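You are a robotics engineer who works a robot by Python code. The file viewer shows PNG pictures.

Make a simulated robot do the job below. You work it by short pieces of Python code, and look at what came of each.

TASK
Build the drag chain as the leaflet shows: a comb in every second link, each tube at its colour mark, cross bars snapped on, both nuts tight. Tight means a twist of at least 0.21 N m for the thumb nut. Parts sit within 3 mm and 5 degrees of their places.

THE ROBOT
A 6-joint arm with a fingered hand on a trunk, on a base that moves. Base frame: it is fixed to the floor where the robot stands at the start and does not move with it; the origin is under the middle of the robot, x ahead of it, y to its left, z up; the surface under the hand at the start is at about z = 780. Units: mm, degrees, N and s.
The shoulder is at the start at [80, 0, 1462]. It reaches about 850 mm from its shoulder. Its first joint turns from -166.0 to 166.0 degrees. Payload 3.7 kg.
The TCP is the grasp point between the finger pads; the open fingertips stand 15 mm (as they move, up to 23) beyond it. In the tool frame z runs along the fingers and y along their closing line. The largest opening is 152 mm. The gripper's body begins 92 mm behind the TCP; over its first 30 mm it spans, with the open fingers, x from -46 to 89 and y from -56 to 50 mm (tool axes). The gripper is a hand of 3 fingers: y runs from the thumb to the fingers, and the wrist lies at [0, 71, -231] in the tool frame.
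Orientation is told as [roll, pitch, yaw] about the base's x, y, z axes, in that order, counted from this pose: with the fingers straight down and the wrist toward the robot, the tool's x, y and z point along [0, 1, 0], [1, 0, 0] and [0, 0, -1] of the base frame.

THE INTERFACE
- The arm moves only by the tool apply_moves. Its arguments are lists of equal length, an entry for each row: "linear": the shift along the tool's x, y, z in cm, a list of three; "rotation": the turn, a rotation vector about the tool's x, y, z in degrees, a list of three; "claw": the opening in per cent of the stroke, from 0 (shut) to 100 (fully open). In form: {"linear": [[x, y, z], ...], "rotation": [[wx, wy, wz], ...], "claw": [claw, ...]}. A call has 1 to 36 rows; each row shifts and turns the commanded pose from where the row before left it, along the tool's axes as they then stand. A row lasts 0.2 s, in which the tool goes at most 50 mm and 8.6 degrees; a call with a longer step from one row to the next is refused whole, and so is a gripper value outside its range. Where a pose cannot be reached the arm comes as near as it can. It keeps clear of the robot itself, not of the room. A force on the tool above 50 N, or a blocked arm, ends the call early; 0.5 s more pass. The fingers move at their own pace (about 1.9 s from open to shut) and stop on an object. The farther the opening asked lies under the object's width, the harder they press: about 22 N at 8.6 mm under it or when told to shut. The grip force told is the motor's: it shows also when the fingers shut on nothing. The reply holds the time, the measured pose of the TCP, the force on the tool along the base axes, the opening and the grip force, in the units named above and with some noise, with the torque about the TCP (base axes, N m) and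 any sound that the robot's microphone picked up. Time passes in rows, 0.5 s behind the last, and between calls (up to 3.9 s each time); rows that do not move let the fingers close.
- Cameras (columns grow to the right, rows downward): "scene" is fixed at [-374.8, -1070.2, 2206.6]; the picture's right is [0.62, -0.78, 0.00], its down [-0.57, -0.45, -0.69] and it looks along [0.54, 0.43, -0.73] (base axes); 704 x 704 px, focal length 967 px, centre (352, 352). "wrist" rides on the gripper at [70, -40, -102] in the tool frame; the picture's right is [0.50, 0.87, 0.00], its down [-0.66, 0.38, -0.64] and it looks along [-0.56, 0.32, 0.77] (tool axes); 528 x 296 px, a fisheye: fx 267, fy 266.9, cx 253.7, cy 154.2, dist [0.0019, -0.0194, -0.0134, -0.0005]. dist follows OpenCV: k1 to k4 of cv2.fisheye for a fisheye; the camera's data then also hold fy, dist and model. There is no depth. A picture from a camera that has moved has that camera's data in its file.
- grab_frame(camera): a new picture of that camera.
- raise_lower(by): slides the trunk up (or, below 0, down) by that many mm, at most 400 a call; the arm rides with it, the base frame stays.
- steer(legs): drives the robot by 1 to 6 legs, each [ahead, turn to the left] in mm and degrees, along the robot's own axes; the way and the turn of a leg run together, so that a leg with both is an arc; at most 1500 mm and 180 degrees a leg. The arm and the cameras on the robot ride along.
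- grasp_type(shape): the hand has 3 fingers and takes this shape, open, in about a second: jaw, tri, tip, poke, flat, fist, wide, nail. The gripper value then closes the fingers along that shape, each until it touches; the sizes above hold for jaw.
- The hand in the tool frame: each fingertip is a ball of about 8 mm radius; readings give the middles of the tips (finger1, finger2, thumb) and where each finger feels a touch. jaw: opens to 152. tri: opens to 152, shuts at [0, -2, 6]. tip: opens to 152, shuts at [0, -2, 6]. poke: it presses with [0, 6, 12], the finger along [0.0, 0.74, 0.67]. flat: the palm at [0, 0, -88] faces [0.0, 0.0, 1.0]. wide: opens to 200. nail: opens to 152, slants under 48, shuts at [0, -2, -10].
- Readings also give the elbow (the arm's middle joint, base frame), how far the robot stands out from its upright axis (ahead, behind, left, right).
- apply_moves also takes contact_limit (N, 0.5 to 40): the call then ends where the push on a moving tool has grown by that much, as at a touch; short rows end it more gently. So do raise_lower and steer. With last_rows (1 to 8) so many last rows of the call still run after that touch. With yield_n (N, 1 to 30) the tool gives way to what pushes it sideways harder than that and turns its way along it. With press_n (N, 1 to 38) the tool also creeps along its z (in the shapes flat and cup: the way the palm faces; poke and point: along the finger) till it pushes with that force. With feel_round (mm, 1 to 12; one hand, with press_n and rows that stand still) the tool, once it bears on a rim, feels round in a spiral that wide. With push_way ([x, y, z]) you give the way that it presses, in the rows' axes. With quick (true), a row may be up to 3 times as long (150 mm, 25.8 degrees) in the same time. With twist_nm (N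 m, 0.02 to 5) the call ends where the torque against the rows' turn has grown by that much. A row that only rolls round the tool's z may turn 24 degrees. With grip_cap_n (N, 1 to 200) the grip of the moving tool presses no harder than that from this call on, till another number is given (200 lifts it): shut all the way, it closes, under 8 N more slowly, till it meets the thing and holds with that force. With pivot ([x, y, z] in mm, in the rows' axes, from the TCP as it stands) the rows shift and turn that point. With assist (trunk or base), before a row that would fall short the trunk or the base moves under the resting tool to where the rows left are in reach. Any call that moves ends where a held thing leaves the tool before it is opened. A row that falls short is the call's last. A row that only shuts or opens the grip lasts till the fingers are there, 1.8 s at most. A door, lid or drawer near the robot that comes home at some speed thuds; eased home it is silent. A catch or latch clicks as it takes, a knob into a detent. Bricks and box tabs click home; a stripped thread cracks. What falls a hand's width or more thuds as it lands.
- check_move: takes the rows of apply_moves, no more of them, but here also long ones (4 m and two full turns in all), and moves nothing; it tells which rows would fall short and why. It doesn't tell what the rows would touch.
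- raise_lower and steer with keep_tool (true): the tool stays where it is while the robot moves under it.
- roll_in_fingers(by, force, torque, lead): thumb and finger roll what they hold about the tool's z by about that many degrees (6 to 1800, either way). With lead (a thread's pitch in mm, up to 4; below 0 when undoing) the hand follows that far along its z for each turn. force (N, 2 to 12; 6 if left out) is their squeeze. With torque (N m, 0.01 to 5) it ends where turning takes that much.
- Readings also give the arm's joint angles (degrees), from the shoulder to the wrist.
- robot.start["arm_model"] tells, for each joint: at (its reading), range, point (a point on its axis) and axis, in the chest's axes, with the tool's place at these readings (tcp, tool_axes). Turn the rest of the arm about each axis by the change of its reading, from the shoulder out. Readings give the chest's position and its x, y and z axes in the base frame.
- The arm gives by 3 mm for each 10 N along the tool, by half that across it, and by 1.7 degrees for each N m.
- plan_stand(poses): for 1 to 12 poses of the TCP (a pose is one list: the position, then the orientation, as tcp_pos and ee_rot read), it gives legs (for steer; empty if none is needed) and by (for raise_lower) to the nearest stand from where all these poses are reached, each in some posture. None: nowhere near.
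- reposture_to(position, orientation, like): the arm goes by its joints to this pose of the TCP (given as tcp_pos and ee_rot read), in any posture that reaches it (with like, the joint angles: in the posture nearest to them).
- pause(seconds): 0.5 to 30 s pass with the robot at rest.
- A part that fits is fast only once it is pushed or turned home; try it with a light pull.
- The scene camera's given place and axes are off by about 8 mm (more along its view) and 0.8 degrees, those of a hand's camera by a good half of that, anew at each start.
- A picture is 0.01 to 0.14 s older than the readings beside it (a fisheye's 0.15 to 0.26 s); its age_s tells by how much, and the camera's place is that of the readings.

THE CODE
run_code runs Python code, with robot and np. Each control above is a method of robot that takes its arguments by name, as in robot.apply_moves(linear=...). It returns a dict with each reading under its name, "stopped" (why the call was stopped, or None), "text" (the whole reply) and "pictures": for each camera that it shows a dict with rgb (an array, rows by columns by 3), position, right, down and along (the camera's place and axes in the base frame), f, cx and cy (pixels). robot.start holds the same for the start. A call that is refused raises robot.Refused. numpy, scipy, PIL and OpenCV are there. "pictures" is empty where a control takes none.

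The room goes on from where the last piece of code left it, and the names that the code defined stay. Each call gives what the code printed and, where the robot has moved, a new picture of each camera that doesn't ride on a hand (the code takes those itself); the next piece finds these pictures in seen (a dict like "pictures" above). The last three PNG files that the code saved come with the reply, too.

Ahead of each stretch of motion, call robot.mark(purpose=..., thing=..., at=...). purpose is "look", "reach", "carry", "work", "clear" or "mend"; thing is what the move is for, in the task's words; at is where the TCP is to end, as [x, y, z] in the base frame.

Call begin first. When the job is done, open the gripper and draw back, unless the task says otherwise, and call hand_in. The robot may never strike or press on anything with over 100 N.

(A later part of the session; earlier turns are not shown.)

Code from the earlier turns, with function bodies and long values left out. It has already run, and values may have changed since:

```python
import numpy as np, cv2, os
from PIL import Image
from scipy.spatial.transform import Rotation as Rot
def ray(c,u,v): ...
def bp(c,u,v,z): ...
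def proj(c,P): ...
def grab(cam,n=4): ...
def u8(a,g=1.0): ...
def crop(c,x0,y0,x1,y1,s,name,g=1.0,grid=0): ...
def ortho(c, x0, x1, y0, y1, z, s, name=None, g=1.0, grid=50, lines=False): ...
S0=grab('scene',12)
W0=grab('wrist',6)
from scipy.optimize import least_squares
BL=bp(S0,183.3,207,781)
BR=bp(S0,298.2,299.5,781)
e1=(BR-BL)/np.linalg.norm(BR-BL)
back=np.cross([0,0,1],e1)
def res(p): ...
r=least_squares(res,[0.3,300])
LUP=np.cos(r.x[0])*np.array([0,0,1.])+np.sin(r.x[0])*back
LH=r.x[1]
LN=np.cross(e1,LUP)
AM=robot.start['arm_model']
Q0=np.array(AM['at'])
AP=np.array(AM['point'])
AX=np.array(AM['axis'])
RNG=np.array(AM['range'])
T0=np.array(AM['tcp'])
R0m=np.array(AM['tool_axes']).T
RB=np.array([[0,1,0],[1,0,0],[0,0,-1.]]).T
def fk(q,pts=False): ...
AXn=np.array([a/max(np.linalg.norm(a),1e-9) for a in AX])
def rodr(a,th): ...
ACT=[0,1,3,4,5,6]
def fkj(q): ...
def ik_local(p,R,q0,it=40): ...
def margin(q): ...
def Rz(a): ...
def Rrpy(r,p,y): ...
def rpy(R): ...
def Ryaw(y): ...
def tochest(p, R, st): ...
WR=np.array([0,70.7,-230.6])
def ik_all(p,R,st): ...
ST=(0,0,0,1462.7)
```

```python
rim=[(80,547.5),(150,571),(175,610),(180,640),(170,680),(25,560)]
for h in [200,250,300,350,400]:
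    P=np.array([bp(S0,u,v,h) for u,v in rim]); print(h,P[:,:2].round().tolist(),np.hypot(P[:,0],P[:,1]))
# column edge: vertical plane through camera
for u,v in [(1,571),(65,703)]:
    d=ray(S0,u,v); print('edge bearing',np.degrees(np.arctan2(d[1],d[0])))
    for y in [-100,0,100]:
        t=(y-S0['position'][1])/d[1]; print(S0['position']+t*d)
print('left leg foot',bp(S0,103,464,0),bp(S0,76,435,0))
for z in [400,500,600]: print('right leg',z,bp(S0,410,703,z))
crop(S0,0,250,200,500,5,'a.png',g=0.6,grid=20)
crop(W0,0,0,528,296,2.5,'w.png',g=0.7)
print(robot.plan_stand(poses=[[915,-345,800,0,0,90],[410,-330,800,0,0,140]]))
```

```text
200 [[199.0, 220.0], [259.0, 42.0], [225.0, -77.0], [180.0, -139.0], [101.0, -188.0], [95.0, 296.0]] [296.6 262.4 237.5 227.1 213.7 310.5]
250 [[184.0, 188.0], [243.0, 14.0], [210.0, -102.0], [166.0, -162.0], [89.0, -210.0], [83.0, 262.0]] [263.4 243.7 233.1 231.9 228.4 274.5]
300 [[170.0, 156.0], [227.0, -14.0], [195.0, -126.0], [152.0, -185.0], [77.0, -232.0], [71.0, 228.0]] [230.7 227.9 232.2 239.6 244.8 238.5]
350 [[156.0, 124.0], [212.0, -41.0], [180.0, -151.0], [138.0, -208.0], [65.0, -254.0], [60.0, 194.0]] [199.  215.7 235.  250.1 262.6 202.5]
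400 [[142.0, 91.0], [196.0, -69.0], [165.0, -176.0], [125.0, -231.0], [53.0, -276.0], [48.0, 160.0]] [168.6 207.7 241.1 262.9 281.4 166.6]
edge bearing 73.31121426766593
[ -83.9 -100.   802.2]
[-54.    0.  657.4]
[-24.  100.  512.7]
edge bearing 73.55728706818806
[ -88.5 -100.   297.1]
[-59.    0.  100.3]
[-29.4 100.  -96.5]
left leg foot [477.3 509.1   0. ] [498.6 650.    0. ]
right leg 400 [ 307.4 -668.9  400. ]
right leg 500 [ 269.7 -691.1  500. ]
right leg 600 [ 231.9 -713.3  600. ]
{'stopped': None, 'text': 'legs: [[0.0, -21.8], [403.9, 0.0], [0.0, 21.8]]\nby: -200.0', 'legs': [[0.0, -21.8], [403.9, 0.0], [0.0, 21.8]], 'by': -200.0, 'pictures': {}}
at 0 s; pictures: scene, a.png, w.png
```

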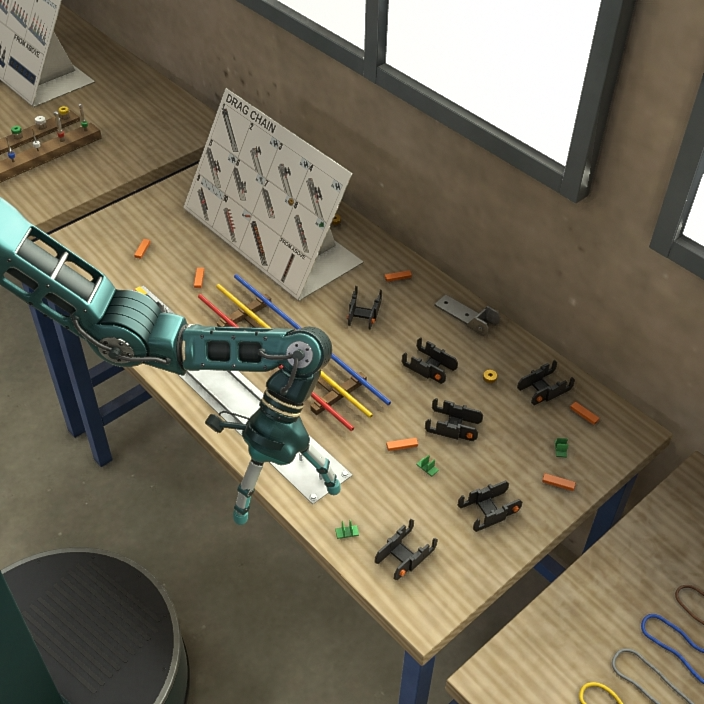

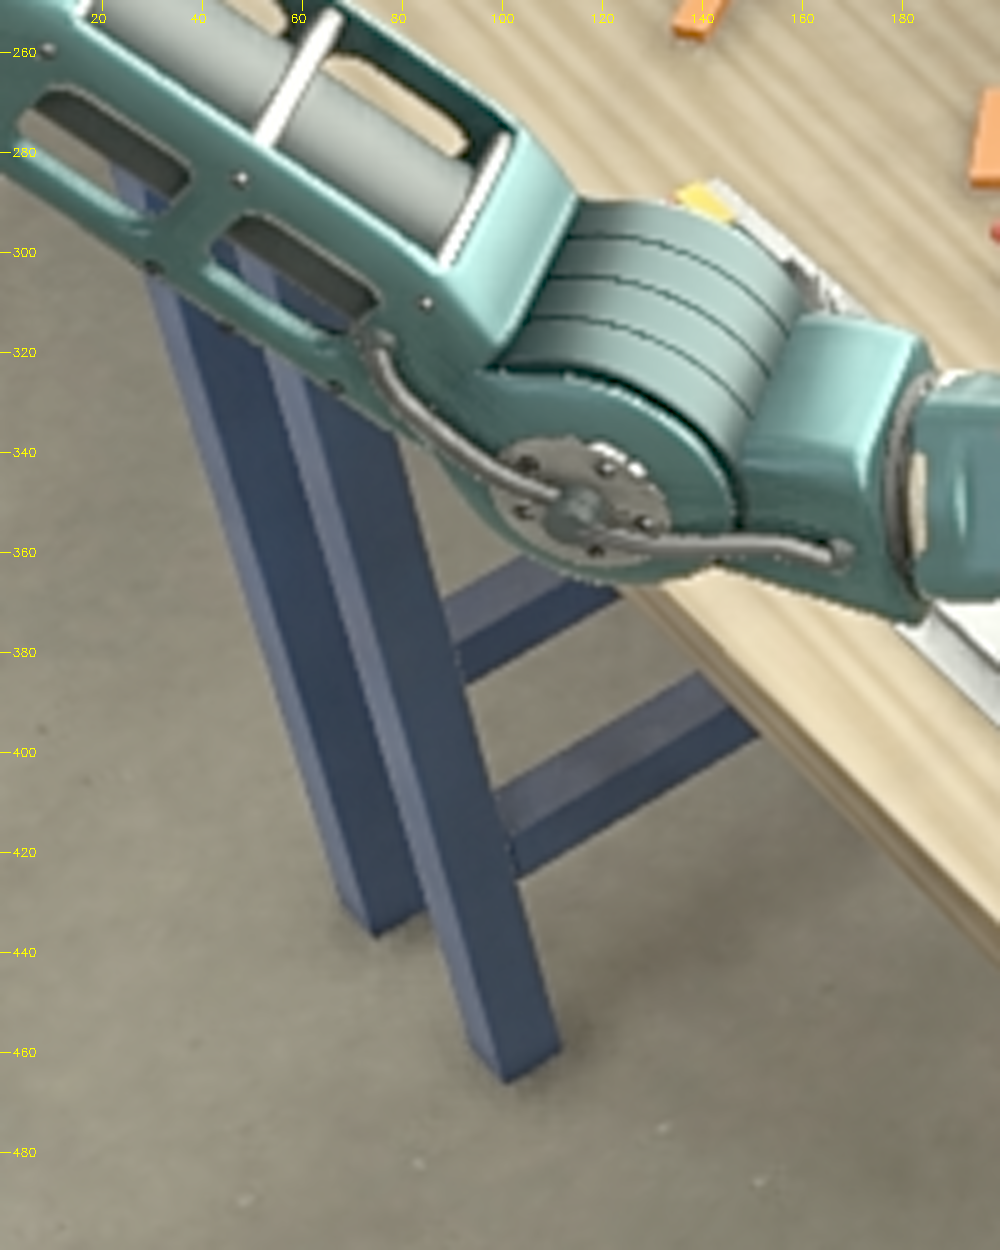

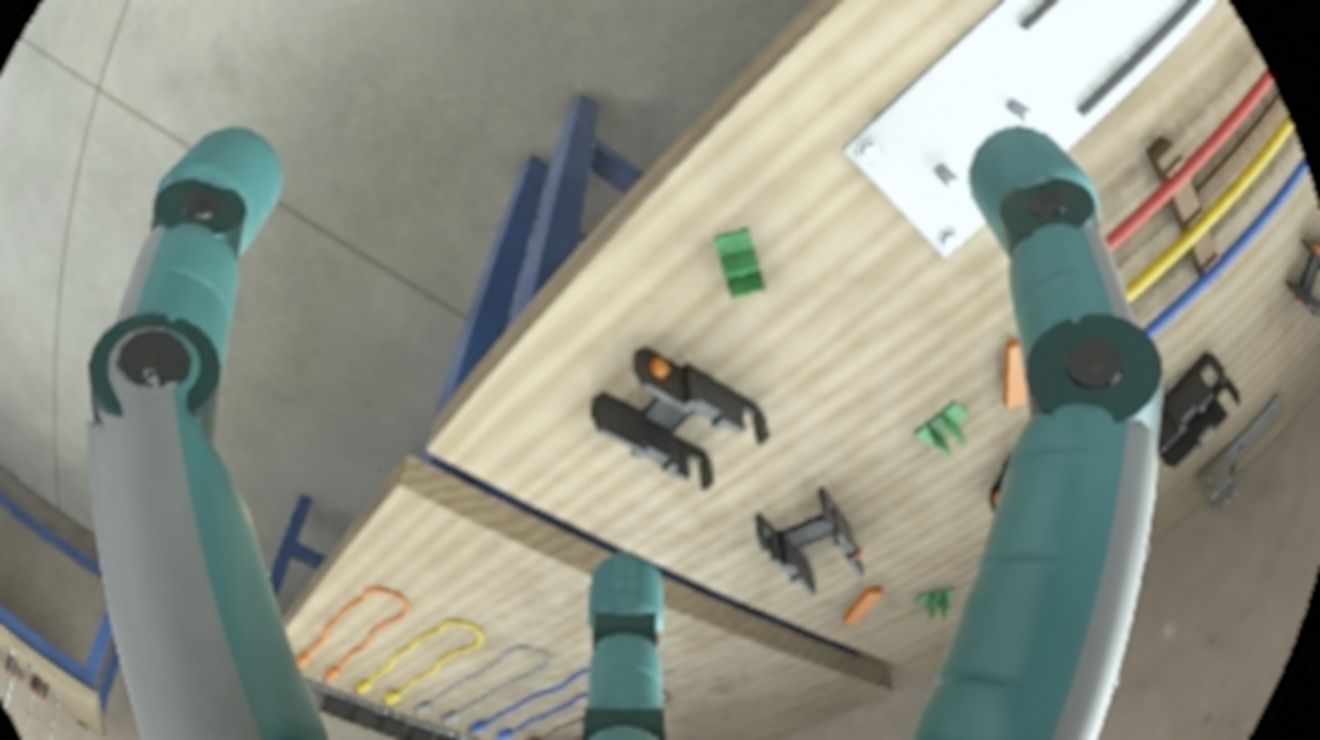

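```python
from scipy.spatial.transform import Slerp
from scipy.ndimage import uniform_filter1d
class G: pass
g=G(); g.last=robot.start; g.claw=100.; g.log=[]
def upd(r):
    g.last=r; return r
def cur():
    r=g.last; return np.array(r['tcp_pos'],float),Rrpy(*r['ee_rot'])
def stand():
    r=g.last; c=r['chest position']; a=np.array(r['chest axes'])[0]
    return (c[0],c[1],np.degrees(np.arctan2(a[1],a[0])),c[2])
def show(r,full=False):
    upd(r)
    if full: print(r['text']); return r
    keys=['time_s','tcp_pos','ee_rot','force','ft_torque','opening','grasp_force','fingertips','joint angles','chest position']
    print('STOP:',r['stopped'],' | '.join('%s %s'%(k,np.round(np.array(r[k],float),2).tolist()) for k in keys if k in r))
    known=set(robot.start.keys())
    for l in r['text'].split('\n'):
        if l.split(':')[0] not in known: print('   >',l)
    return r
def path(wps,start=None,v=42.,w=7.8,blend=0.9,ease=1.2,claw0=None):
    # wps: list of (p,R[,claw]); returns list of (p,R,claw) for each row
    p0,R0=start if start is not None else cur()
    P=[np.array(p0,float)];Rs=[R0];C=[g.claw if claw0 is None else claw0]
    for wp in wps:
        P.append(np.array(wp[0],float)); Rs.append(wp[1] if wp[1] is not None else Rs[-1]); C.append(wp[2] if len(wp)>2 and wp[2] is not None else C[-1])
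    L=[max(np.linalg.norm(P[i+1]-P[i])/v,np.degrees(Rot.from_matrix(Rs[i].T@Rs[i+1]).magnitude())/w,abs(C[i+1]-C[i])/10.,1e-3) for i in range(len(P)-1)]
    S=np.r_[0,np.cumsum(L)]; ds=0.02; n=max(int(S[-1]/ds),2)+1; s=np.linspace(0,S[-1],n)
    Pd=np.stack([np.interp(s,S,np.array(P)[:,k]) for k in range(3)],1); Cd=np.interp(s,S,C)
    Qd=Slerp(S,Rot.from_matrix(np.array(Rs)))(np.clip(s,0,S[-1])).as_quat()
    for i in range(1,n):
        if Qd[i]@Qd[i-1]<0: Qd[i]*=-1
    X=np.c_[Pd,Qd,Cd]; m=min(int(blend/ds),n-1)
    if m>1 and len(P)>2:
        Xp=np.r_[2*X[0]-X[m:0:-1],X,2*X[-1]-X[-2:-m-2:-1]]
        X=uniform_filter1d(Xp,2*m+1,axis=0)[m:-m]
    ta=min(ease,S[-1]); N=int(np.ceil(S[-1]+ta)); tt=np.linspace(0,N,N*50+1)
    vel=np.minimum(1,np.minimum(tt,N-tt)/max(ta,1e-6)); ss=np.r_[0,np.cumsum((vel[1:]+vel[:-1])/2)]; ss=ss/ss[-1]*S[-1]
    sr=ss[50::50]; Y=np.stack([np.interp(sr,s,X[:,k]) for k in range(8)],1)
    return [(y[:3],Rot.from_quat(y[3:7]).as_matrix(),float(np.clip(y[7],0,100))) for y in Y]
def torows(poses,start=None):
    p,R=start if start is not None else cur(); lin=[];rot=[];cl=[]
    for q,Q,c in poses:
        lin.append((R.T@(q-p)/10).round(5).tolist()); rot.append(np.degrees(Rot.from_matrix(R.T@Q).as_rotvec()).round(4).tolist()); cl.append(round(c,2)); p,R=q,Q
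    return dict(linear=lin,rotation=rot,claw=cl)
def leafdist(P):
    d=np.atleast_2d(P)-BL; a=np.clip(d@e1,0,426); b=np.clip(d@LUP,0,LH)
    return np.linalg.norm(d-np.outer(a,e1)-np.outer(b,LUP),axis=1)
def handpts(p,R,claw):
    r=8+0.76*claw; pts=[];rad=[]
    for a in [30,150,270]:
        d=np.array([np.cos(np.radians(a)),np.sin(np.radians(a)),0])
        pts+=[d*r+[0,0,6],d*(r*0.6+28)+[0,0,-40],d*35+[0,0,-100]]; rad+=[9,14,18]
    pts+=[[75,-43,-108],[0,0,-120],[0,30,-180],WR]; rad+=[22,56,45,52]
    return p+np.array(pts)@R.T,np.array(rad)
def armpts(q,st):
    _p,_R,_J,P=fkj(q); P=P@Rz(st[2]).T+[st[0],st[1],st[3]]
    sh,el,wr=P[1],P[2],P[4]
    return np.array([sh,(sh+el)/2,el,el*.67+wr*.33,el*.33+wr*.67]),np.array([70,60,68,50,45])
def sim(poses,st=None,q0=None,verbose=True):
    st=st or stand(); q=np.array(q0 if q0 is not None else g.last['joint angles'],float); mm=1e9; lf=1e9; ez=1e9; dq=0; bad=[]
    for i,(p,R,c) in enumerate(poses):
        s=ik_all(p,R,st)
        if not s: bad.append((i,'far')); continue
        qn=s[1]; dq=max(dq,np.abs(qn-q).max()); q=qn; m=margin(q); mm=min(mm,m)
        if m<0.5: bad.append((i,np.round(q[ACT]).tolist()))
        A,ra=armpts(q,st); H,rh=handpts(p,R,c)
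        lf=min(lf,(leafdist(np.r_[A,H])-np.r_[ra,rh]).min()); ez=min(ez,(A[:,2]-ra).min())
    if verbose: print('rows',len(poses),'margin %.0f maxdq %.0f leaflet %.0f armlow %.0f'%(mm,dq,lf,ez),'end',np.round(q[ACT]).tolist(),'BAD' if bad else '',bad[:4] if bad else '')
    return q,bad
def run(poses,start=None,full=False,**kw):
    rows=torows(poses,start); n=len(poses); k=int(np.ceil(n/36)); m=int(np.ceil(n/k))
    for i in range(0,n,m):
        r=robot.apply_moves(**{a:b[i:i+m] for a,b in rows.items()},**kw); g.claw=rows['claw'][min(i+m,n)-1]
        upd(r)
        if r['stopped']: break
    return show(r,full)
CAMP=np.array([70,-40,-102.])
_p,_R=np.array(robot.start['tcp_pos']),Rrpy(*robot.start['ee_rot'])
CAMR=_R.T@np.array([W0['right'],W0['down'],W0['along']]).T
print(CAMR*100,_R.T@(W0['position']-_p))
def campose(C,target,downhint):
    a=np.array(target,float)-C; a/=np.linalg.norm(a); d=np.array(downhint,float); d-=a*(a@d); d/=np.linalg.norm(d)
    R=np.array([np.cross(d,a),d,a]).T@CAMR.T; R=Rot.from_matrix(R).as_matrix(); return C-R@CAMP,R
def camof(p,R):
    c=dict(W0); M=R@CAMR; c.update(position=p+R@CAMP,right=M[:,0],down=M[:,1],along=M[:,2]); return c
for i in range(4):
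    c=robot.grab_frame(camera='wrist')['pictures']['wrist']; print(c['position'],c['along']*1000)
for zc in [1462,1380,1330,1280]:
  for roll in [0,25,50]:
    st=(0,0,0,zc); out=[]
    for a in [115,310]:
        T=BL+a*e1+140*LUP; p,R=campose(T+235*LN,T,np.cos(np.radians(roll))*LUP+np.sin(np.radians(roll))*e1)
        s=ik_all(p,R,st); H,rh=handpts(p,R,100)
        out.append((p.round().tolist(),rpy(R).round().tolist(),np.round(s[1][ACT]).tolist() if s else None,(leafdist(H)-rh).min().round(),(H[:,2]-rh).min().round()))
    print(zc,roll,out)
```

```text
[[ 50.2 -66.2 -55.6]
 [ 86.5  38.3  32.6]
 [ -0.3 -64.4  76.5]] [  69.3  -39.8 -101.9]
[ 220.1 -379.5 1099.8] [ 323.3 -558.1 -764.2]
[ 220.1 -379.5 1099.8] [ 323.3 -558.1 -764.2]
[ 220.1 -379.5 1099.8] [ 323.3 -558.1 -764.2]
[ 220.1 -379.5 1099.8] [ 323.3 -558.1 -764.2]
1462 0 [([761.0, 265.0, 952.0], [-17.0, -9.0, 52.0], None, np.float64(37.0), np.float64(923.0)), ([728.0, 72.0, 952.0], [-17.0, -9.0, 52.0], None, np.float64(37.0), np.float64(923.0))]
1462 25 [([761.0, 266.0, 952.0], [-3.0, -26.0, 34.0], None, np.float64(37.0), np.float64(900.0)), ([729.0, 74.0, 952.0], [-3.0, -26.0, 34.0], None, np.float64(37.0), np.float64(900.0))]
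1462 50 [([762.0, 268.0, 952.0], [19.0, -38.0, 10.0], None, np.float64(37.0), np.float64(887.0)), ([729.0, 76.0, 952.0], [19.0, -38.0, 10.0], None, np.float64(37.0), np.float64(887.0))]
1380 0 [([761.0, 265.0, 952.0], [-17.0, -9.0, 52.0], None, np.float64(37.0), np.float64(923.0)), ([728.0, 72.0, 952.0], [-17.0, -9.0, 52.0], None, np.float64(37.0), np.float64(923.0))]
1380 25 [([761.0, 266.0, 952.0], [-3.0, -26.0, 34.0], None, np.float64(37.0), np.float64(900.0)), ([729.0, 74.0, 952.0], [-3.0, -26.0, 34.0], None, np.float64(37.0), np.float64(900.0))]
1380 50 [([762.0, 268.0, 952.0], [19.0, -38.0, 10.0], None, np.float64(37.0), np.float64(887.0)), ([729.0, 76.0, 952.0], [19.0, -38.0, 10.0], None, np.float64(37.0), np.float64(887.0))]
1330 0 [([761.0, 265.0, 952.0], [-17.0, -9.0, 52.0], None, np.float64(37.0), np.float64(923.0)), ([728.0, 72.0, 952.0], [-17.0, -9.0, 52.0], None, np.float64(37.0), np.float64(923.0))]
1330 25 [([761.0, 266.0, 952.0], [-3.0, -26.0, 34.0], None, np.float64(37.0), np.float64(900.0)), ([729.0, 74.0, 952.0], [-3.0, -26.0, 34.0], None, np.float64(37.0), np.float64(900.0))]
1330 50 [([762.0, 268.0, 952.0], [19.0, -38.0, 10.0], None, np.float64(37.0), np.float64(887.0)), ([729.0, 76.0, 952.0], [19.0, -38.0, 10.0], None, np.float64(37.0), np.float64(887.0))]
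1280 0 [([761.0, 265.0, 952.0], [-17.0, -9.0, 52.0], None, np.float64(37.0), np.float64(923.0)), ([728.0, 72.0, 952.0], [-17.0, -9.0, 52.0], None, np.float64(37.0), np.float64(923.0))]
1280 25 [([761.0, 266.0, 952.0], [-3.0, -26.0, 34.0], None, np.float64(37.0), np.float64(900.0)), ([729.0, 74.0, 952.0], [-3.0, -26.0, 34.0], None, np.float64(37.0), np.float64(900.0))]
1280 50 [([762.0, 268.0, 952.0], [19.0, -38.0, 10.0], None, np.float64(37.0), np.float64(887.0)), ([729.0, 76.0, 952.0], [19.0, -38.0, 10.0], [1.0, 64.0, 36.0, 14.0, -105.0, -19.0], np.float64(37.0), np.float64(887.0))]
at 0 s; pictures: none, as the robot has not moved
```

```python
for st in [(0,0,0,1330),(0,0,0,1280),(178,-173,-44,1330),(178,-173,-44,1380)]:
  for roll in [50,75,95]:
    out=[]
    for a in [115,310]:
        T=BL+a*e1+140*LUP; p,R=campose(T+240*LN,T,np.cos(np.radians(roll))*LUP+np.sin(np.radians(roll))*e1)
        s=ik_all(p,R,st); H,rh=handpts(p,R,100)
        out.append((rpy(R).round().tolist(),np.round(s[1][ACT]).tolist() if s else None,int((leafdist(H)-rh).min()),int((H[:,2]-rh).min()),(p+R@WR).round().tolist()))
    print(st,roll,out)
```

```text
(0, 0, 0, 1330) 50 [([19.0, -38.0, 10.0], None, 42, 890, [694.0, 183.0, 1171.0]), ([19.0, -38.0, 10.0], [1.0, 63.0, 28.0, 13.0, -97.0, -21.0], 42, 890, [661.0, -9.0, 1171.0])]
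(0, 0, 0, 1330) 75 [([46.0, -39.0, -21.0], None, 42, 890, [657.0, 131.0, 1125.0]), ([46.0, -39.0, -21.0], [6.0, 50.0, 45.0, 35.0, -95.0, -13.0], 42, 890, [624.0, -61.0, 1125.0])]
(0, 0, 0, 1330) 95 [([66.0, -33.0, -43.0], None, 42, 900, [623.0, 110.0, 1076.0]), ([66.0, -33.0, -43.0], [9.0, 42.0, 51.0, 52.0, -87.0, -9.0], 42, 900, [591.0, -82.0, 1076.0])]
(0, 0, 0, 1280) 50 [([19.0, -38.0, 10.0], None, 42, 890, [694.0, 183.0, 1171.0]), ([19.0, -38.0, 10.0], [1.0, 62.0, 40.0, 14.0, -108.0, -19.0], 42, 890, [661.0, -9.0, 1171.0])]
(0, 0, 0, 1280) 75 [([46.0, -39.0, -21.0], None, 42, 890, [657.0, 131.0, 1125.0]), ([46.0, -39.0, -21.0], [6.0, 51.0, 55.0, 36.0, -104.0, -7.0], 42, 890, [624.0, -61.0, 1125.0])]
(0, 0, 0, 1280) 95 [([66.0, -33.0, -43.0], [-11.0, 52.0, 40.0, 48.0, -71.0, 5.0], 42, 900, [623.0, 110.0, 1076.0]), ([66.0, -33.0, -43.0], [9.0, 42.0, 61.0, 52.0, -94.0, -0.0], 42, 900, [591.0, -82.0, 1076.0])]
(178, -173, -44, 1330) 50 [([19.0, -38.0, 10.0], None, 42, 890, [694.0, 183.0, 1171.0]), ([19.0, -38.0, 10.0], [-71.0, 37.0, 82.0, 16.0, -117.0, 14.0], 42, 890, [661.0, -9.0, 1171.0])]
(178, -173, -44, 1330) 75 [([46.0, -39.0, -21.0], [-84.0, 52.0, 41.0, 26.0, -69.0, 26.0], 42, 890, [657.0, 131.0, 1125.0]), ([46.0, -39.0, -21.0], [-67.0, 25.0, 93.0, 31.0, -98.0, 23.0], 42, 890, [624.0, -61.0, 1125.0])]
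(178, -173, -44, 1330) 95 [([66.0, -33.0, -43.0], [-85.0, 41.0, 52.0, 34.0, -52.0, 30.0], 42, 900, [623.0, 110.0, 1076.0]), ([66.0, -33.0, -43.0], [-66.0, 16.0, 96.0, 40.0, -78.0, 27.0], 42, 900, [591.0, -82.0, 1076.0])]
(178, -173, -44, 1380) 50 [([19.0, -38.0, 10.0], None, 42, 890, [694.0, 183.0, 1171.0]), ([19.0, -38.0, 10.0], [-71.0, 34.0, 75.0, 15.0, -108.0, 11.0], 42, 890, [661.0, -9.0, 1171.0])]
(178, -173, -44, 1380) 75 [([46.0, -39.0, -21.0], None, 42, 890, [657.0, 131.0, 1125.0]), ([46.0, -39.0, -21.0], [-67.0, 23.0, 85.0, 30.0, -90.0, 19.0], 42, 890, [624.0, -61.0, 1125.0])]
(178, -173, -44, 1380) 95 [([66.0, -33.0, -43.0], [-85.0, 45.0, 34.0, 43.0, -40.0, 18.0], 42, 900, [623.0, 110.0, 1076.0]), ([66.0, -33.0, -43.0], [-66.0, 15.0, 87.0, 42.0, -70.0, 20.0], 42, 900, [591.0, -82.0, 1076.0])]
at 0 s; pictures: none, as the robot has not moved
```

```python
VIEWS={}
def look(name,n=5,s=2.5,gam=0.75,save='w.png'):
    c=grab('wrist',n); c['tcp']=cur(); c['tips']=np.array(g.last['fingertips']); VIEWS[name]=c
    if save: crop(c,0,0,528,296,s,save,g=gam,grid=40)
    return c
W0['tcp']=cur(); W0['tips']=np.array(g.last['fingertips']); VIEWS['start']=W0
ps=path([((440,-150,985),Ryaw(55))]); q,bad=sim(ps)
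ps2=path([((465,135,1050),Ryaw(100))],start=ps[-1][:2]); q2,bad2=sim(ps2,q0=q)
print(robot.check_move(**torows(ps+ps2))['text'])
if not bad and not bad2:
    robot.mark(purpose='look',thing='tray and leaflet',at=[440,-150,985])
    run(ps,full=True); c=look('t1')
```

```text
rows 10 margin -6 maxdq 9 leaflet 288 armlow 1087 end [13.0, 21.0, 90.0, -43.0, -120.0, -87.0] BAD [(0, [59.0, 39.0, 61.0, -39.0, -116.0, -74.0]), (1, [55.0, 34.0, 70.0, -40.0, -118.0, -78.0]), (2, [50.0, 30.0, 77.0, -42.0, -119.0, -81.0]), (3, [44.0, 26.0, 83.0, -43.0, -120.0, -84.0])]
rows 9 margin -11 maxdq 6 leaflet 273 armlow 1083 end [-29.0, 27.0, 95.0, -48.0, -125.0, -99.0] BAD [(0, [11.0, 20.0, 92.0, -44.0, -120.0, -88.0]), (1, [5.0, 19.0, 95.0, -45.0, -122.0, -90.0]), (2, [-0.0, 19.0, 97.0, -46.0, -123.0, -92.0]), (3, [-6.0, 19.0, 99.0, -47.0, -125.0, -94.0])]
would fall short: row 1, 2, 3, 4, 7, 13, 14, 15 (row 1: joint 5 at its end (1 is at the shoulder); short by 7.0 mm and 1.0 degrees; no clear posture reaches the last pose from here; it does with the base -100.0 mm ahead and 0.0 to the left; it does with the tool turned by [25.0, -17.0, 0.0] degrees about the base axes; with assist the robot looks for a place from which the rows are in reach)
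fingertips at the last pose, as now bent (base frame): [[384.0, 164.0, 1046.0], [528.0, 190.0, 1046.0], [478.0, 53.0, 1046.0]]
at 0 s; pictures: scene
```

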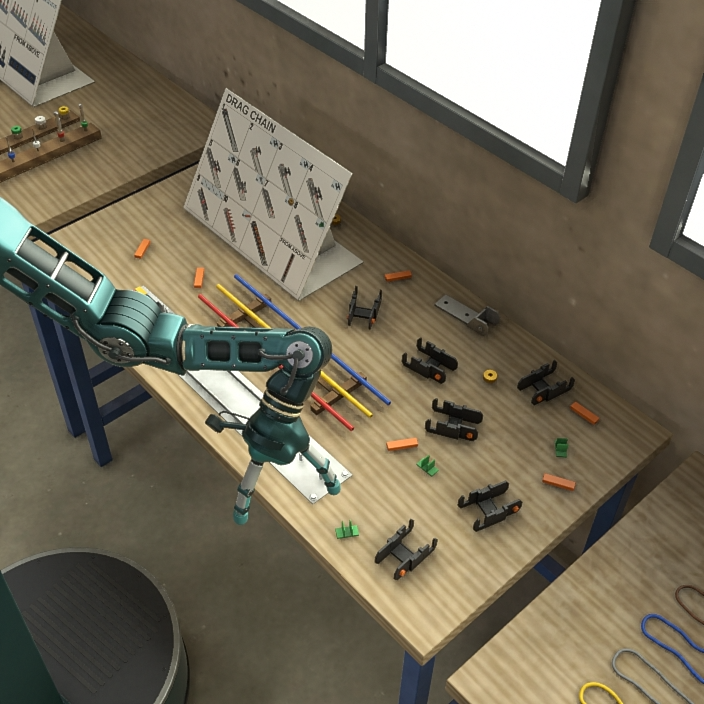

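```python
ps=path([((385,-300,905),Ryaw(50))],v=35); q,bad=sim(ps)
ps2=path([((470,125,905),Ryaw(100))],start=ps[-1][:2]); q2,bad2=sim(ps2,q0=q)
print(robot.check_move(**torows(ps+ps2))['text'])
if not [b for b in bad if b[0]>0] and not bad2:
    robot.mark(purpose='look',thing='tray, on the way to the leaflet',at=[385,-300,905])
    run(ps,full=True); c=look('t1')
```

```text
rows 8 margin 1 maxdq 4 leaflet 385 armlow 1095 end [35.0, 23.0, 69.0, -40.0, -94.0, -87.0]  
rows 12 margin 10 maxdq 6 leaflet 237 armlow 1067 end [-27.0, 22.0, 70.0, -39.0, -103.0, -78.0]  
every row is in reach
fingertips at the last pose, as now bent (base frame): [[390.0, 154.0, 901.0], [533.0, 180.0, 901.0], [484.0, 43.0, 901.0]]
time_s: 2.0
tcp_pos: [385.1, -296.7, 904.6]
ee_rot: [-0.1, -0.2, 50.1]
force: [0.5, 1.3, -0.2]
ft_torque: [0.01, 0.02, 0.01]
opening: 151.7
grasp_force: 0.1
shape: jaw
fingertips: [[72.9, 42.1, 5.9], [-73.1, 42.7, 5.6], [-0.5, -84.3, 5.8]]
joint angles: [34.9, 22.4, 0.0, 69.9, -39.7, -95.0, -87.7]
elbow: [212.2, -94.3, 1163.4]
joints allow a turn about the tool's z of: [50.0, -80.0]
trunk travel left (down, up): [-823.0, 17.0]
robot x, y, heading: [-1.0, 2.3, -0.0]
stands out: [489.0, 268.0, 304.0, 375.0]
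chest position: [-0.2, 1.3, 1462.7]
chest axes: [[1.0, 0.0, -0.0001], [0.0, 1.0, -0.0001], [0.0001, 0.0001, 1.0]]
at 2 s; pictures: scene, w.png
```

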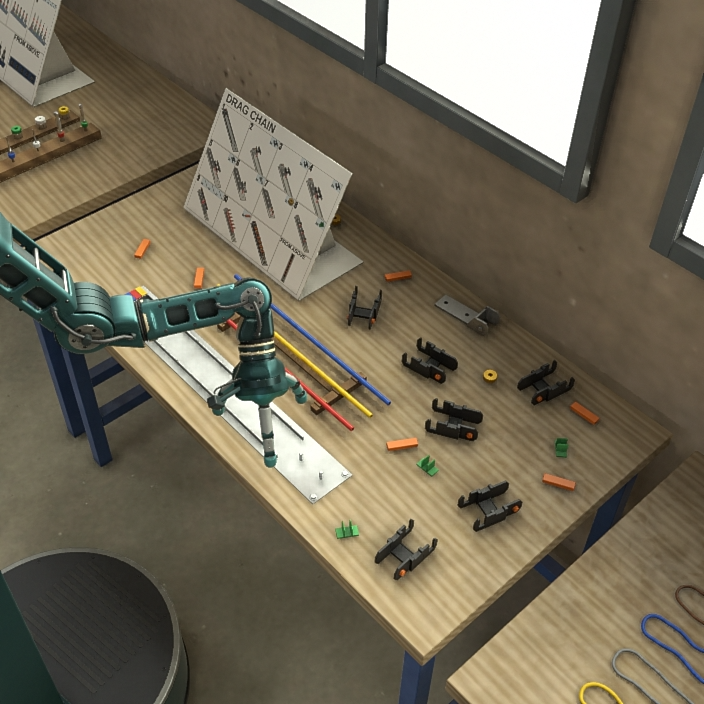

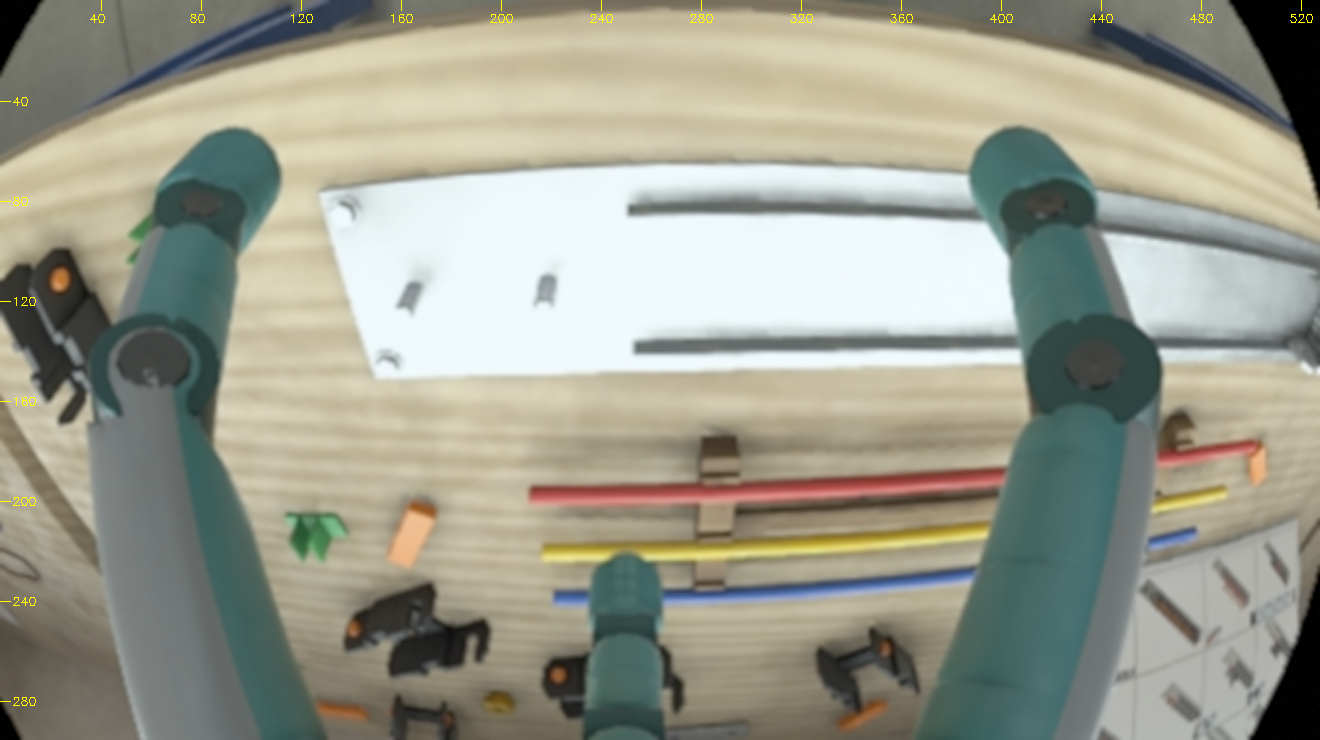

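```python
def tcp_from_cam(c):
    M=np.array([c['right'],c['down'],c['along']]).T; R=Rot.from_matrix(M@CAMR.T).as_matrix(); return c['position']-R@CAMP0,R
CAMP0=_R.T@(W0['position']-_p)
p,R=tcp_from_cam(VIEWS['t1']); print(p,rpy(R))
S1=grab('scene',8)
ps=path([((470,125,905),Ryaw(100))]); q,bad=sim(ps)
robot.mark(purpose='look',thing='fixed end of the tray, on the way to the leaflet',at=[470,125,905])
run(ps); c=look('t2'); p,R=tcp_from_cam(c); print(p,rpy(R))
S2=grab('scene',8)
ortho(S2,330,580,-440,300,783,2,'o.png')
```

```text
[ 383.8 -298.6  905.8] [-0.  -0.  49.9]
rows 12 margin 10 maxdq 6 leaflet 237 armlow 1067 end [-27.0, 22.0, 70.0, -39.0, -103.0, -78.0]  
STOP: None time_s 4.9 | tcp_pos [471.7, 121.7, 904.7] | ee_rot [0.0, 0.0, 100.0] | force [0.1, 0.4, -0.3] | ft_torque [-0.02, -0.02, -0.02] | opening 151.7 | grasp_force 0.0 | fingertips [[72.9, 42.1, 5.9], [-73.1, 42.7, 5.6], [-0.5, -84.3, 5.8]] | joint angles [-26.8, 22.2, 0.0, 70.2, -39.1, -102.7, -78.6] | chest position [-0.4, 1.3, 1462.7]
   > joints allow a turn about the tool's z of: [30.0, -90.0]
[471.7 120.8 905.3] [ 0.1  0.1 99.9]
at 5 s; pictures: scene, w.png, o.png
```

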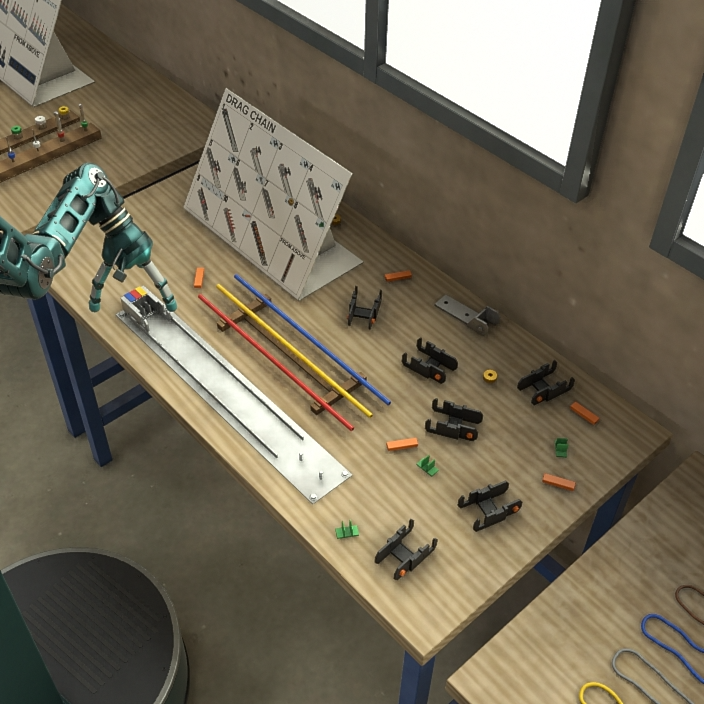

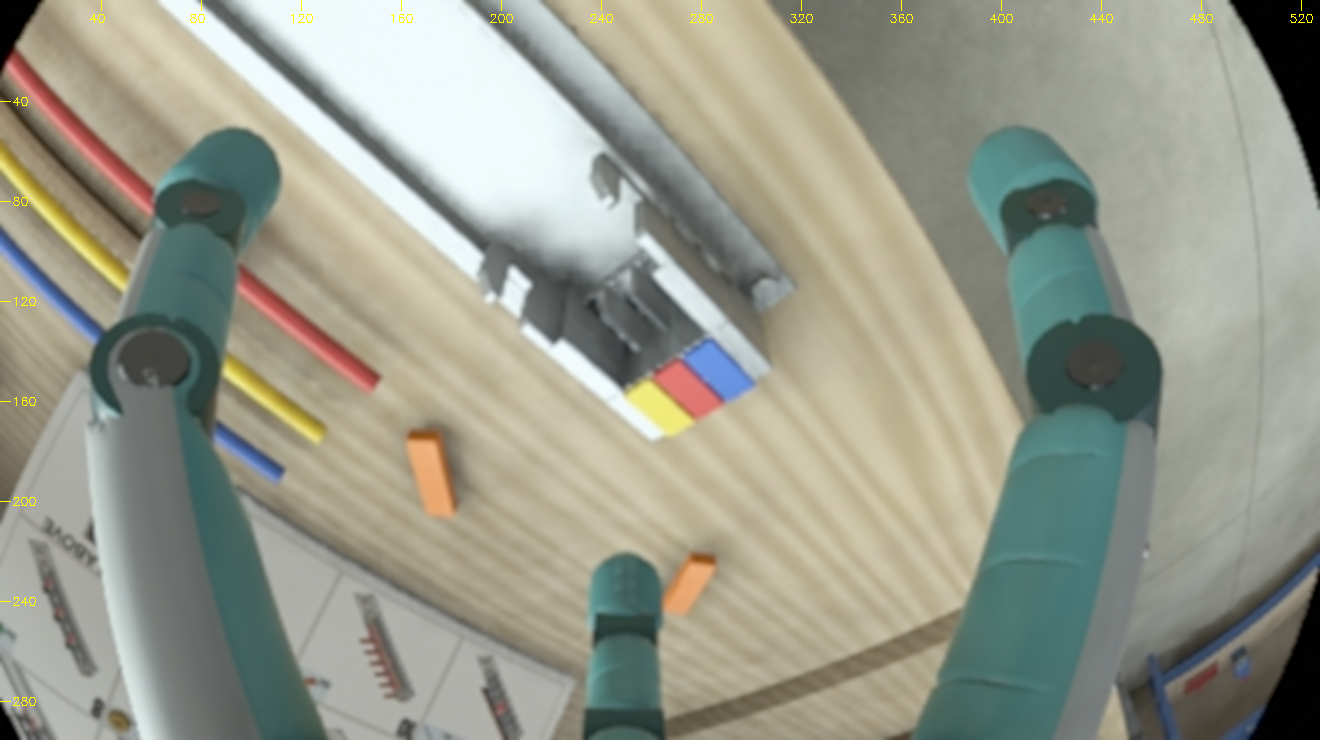

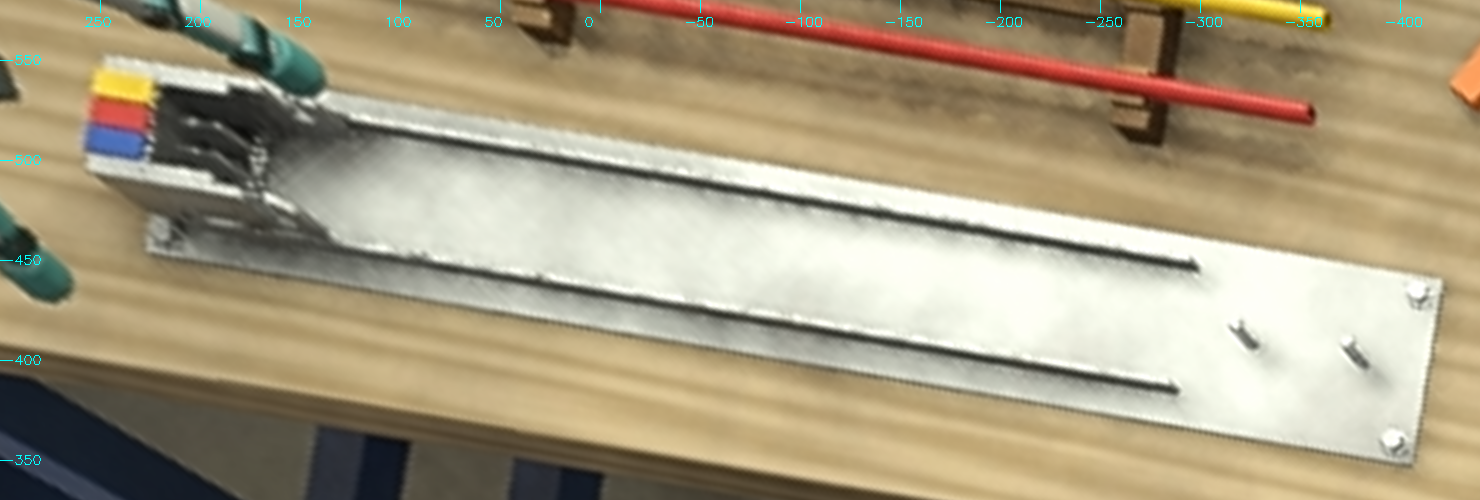

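```python
c=VIEWS['t2']
crop(c,170,40,330,190,7,'a.png',grid=20)
crop(S2,105,275,190,350,12,'b.png',grid=10)
print(bp(c,228.5,271,781),BL)
print(bp(c,100,198,781),[(bp(c,100,198,781)-BL)@back])
print(proj(VIEWS['t1'],[BL,BR]))
crop(VIEWS['t1'],420,180,528,296,8,'c.png',grid=20)
```

```text
[816.3 346.7 781. ] [800.4 375.4 781. ]
[769.3  70.8 781. ] [np.float64(20.39439355445355)]
[[520.7 204.4]
 [419.2 229.5]]
at 5 s; pictures: a.png, b.png, c.png
```

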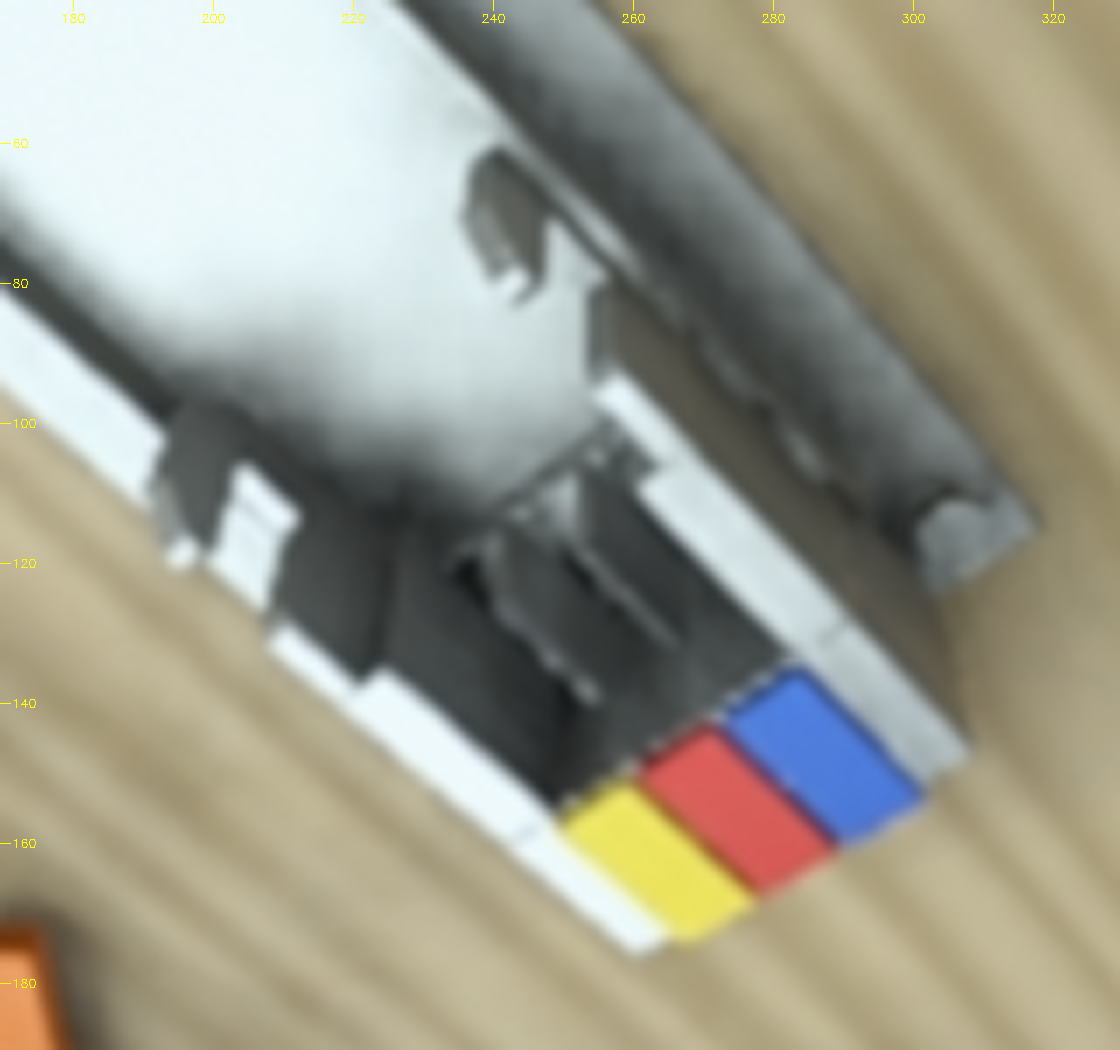

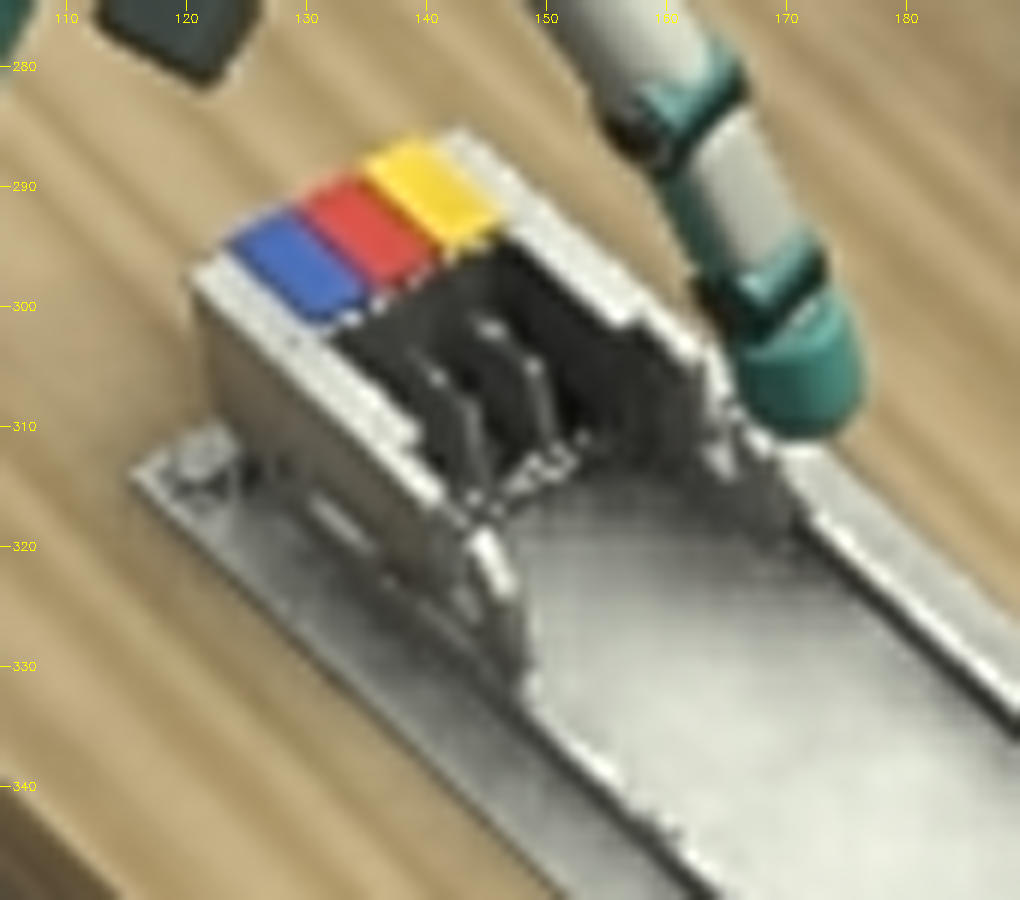

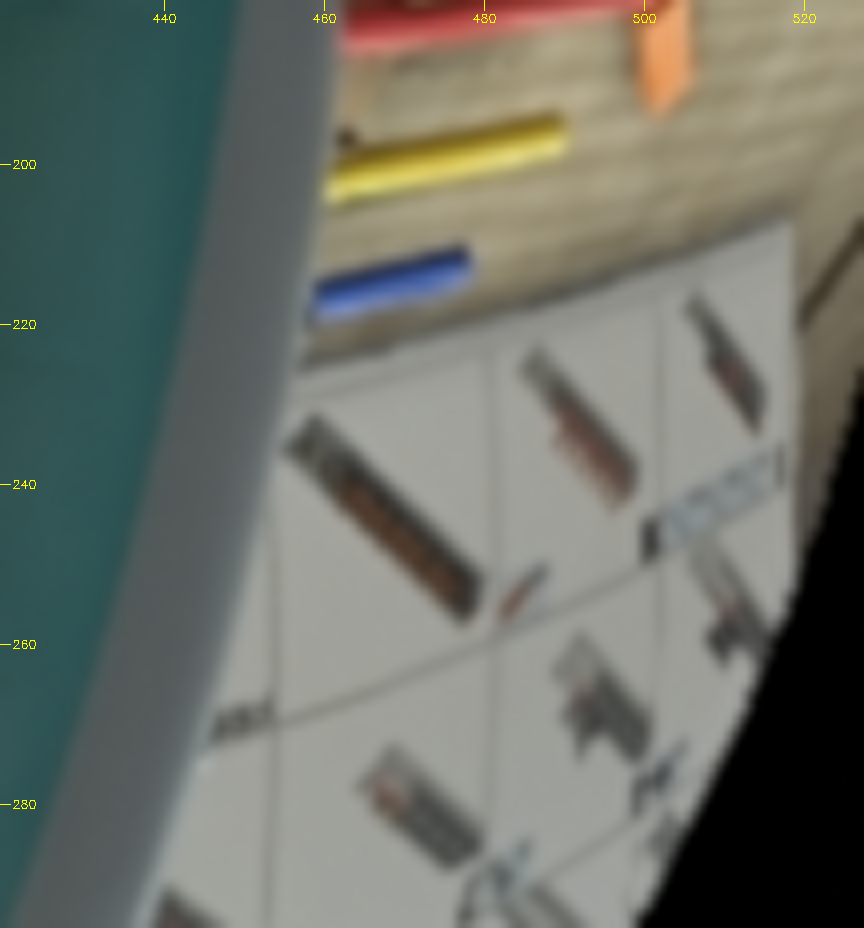

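```python
def tiles(items,name,r=12,s=12,cols=5,gam=0.9):
    ims=[]
    for it in items:
        c,u,v=it[:3]; lab=it[3] if len(it)>3 else ''
        M=np.array([[1/s,0,u-r+0.5/s],[0,1/s,v-r+0.5/s]])
        im=cv2.warpAffine(c['rgb'].astype(np.float32),M,(2*r*s,2*r*s),flags=cv2.INTER_CUBIC|cv2.WARP_INVERSE_MAP)
        im=np.ascontiguousarray(u8(im,gam)); m=r*s
        for k in range(-r+2,r,2):
            cv2.circle(im,(m+k*s,m),1,(255,0,255),-1); cv2.circle(im,(m,m+k*s),1,(255,0,255),-1)
        cv2.circle(im,(m,m),4,(255,0,0),1); cv2.putText(im,'%s %.1f,%.1f'%(lab,u,v),(3,14),0,0.5,(0,255,0),1); cv2.rectangle(im,(0,0),(2*m-1,2*m-1),(0,0,0),1); ims.append(im)
    while len(ims)%cols: ims.append(np.zeros_like(ims[0]))
    Image.fromarray(np.vstack([np.hstack(ims[i:i+cols]) for i in range(0,len(ims),cols)])).save(name)
VIEWS['S']=S2
OBS={'S':{'RN':(313.8,502),'RF':(351.3,474.5),'LN':(115.5,314),'s1':(300.5,454.5),'s2':(320.5,473.3),'redR':(351.8,428),'yelR':(370.7,414.8),'bluR':(389.3,402.6),'redL':(198.7,295.3),'yelL':(217.2,284.7),'mb':(129,296.3),'mr':(135,293.8),'my':(140.5,290.5),'BL':(183.3,207),'railN':(277,456.5),'railF':(303,438.5),'pinf':(400,573.5),'TC':(423,657)},
't1':{'RN':(127,75.5),'RF':(149.5,150.5),'s1':(217,119),'s2':(162,122.5),'redR':(211,197),'yelR':(216,220.3),'bluR':(221,238.3),'redL':(503,177.5),'yelL':(490,196),'BL':(518.5,207),'railN':(250.5,83),'railF':(253,138),'pinf':(23.5,111)},
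't2':{'LN':(318,115),'redL':(150.5,153),'yelL':(129,173.3),'mb':(287,147.5),'mr':(275,155.3),'my':(263,163),'BL':(228.5,271)},
'start':{'RN':(337.5,60.5),'RF':(377.5,102),'s1':(409,45),'s2':(380,72),'railN':(408.5,10),'railF':(432,43),'pinf':(263.5,147),'TC':(171,180)}}
tiles([(VIEWS['S'],u,v,k) for k,(u,v) in OBS['S'].items()],'a.png',r=8,s=16)
tiles([(VIEWS[n],u,v,n+' '+k) for n in ['t1','t2'] for k,(u,v) in OBS[n].items()],'b.png',r=10,s=14)
tiles([(VIEWS[n],u,v,n+' '+k) for n in ['start'] for k,(u,v) in OBS[n].items()],'c.png',r=10,s=14)
```

```text
at 5 s; pictures: a.png, b.png, c.png
```

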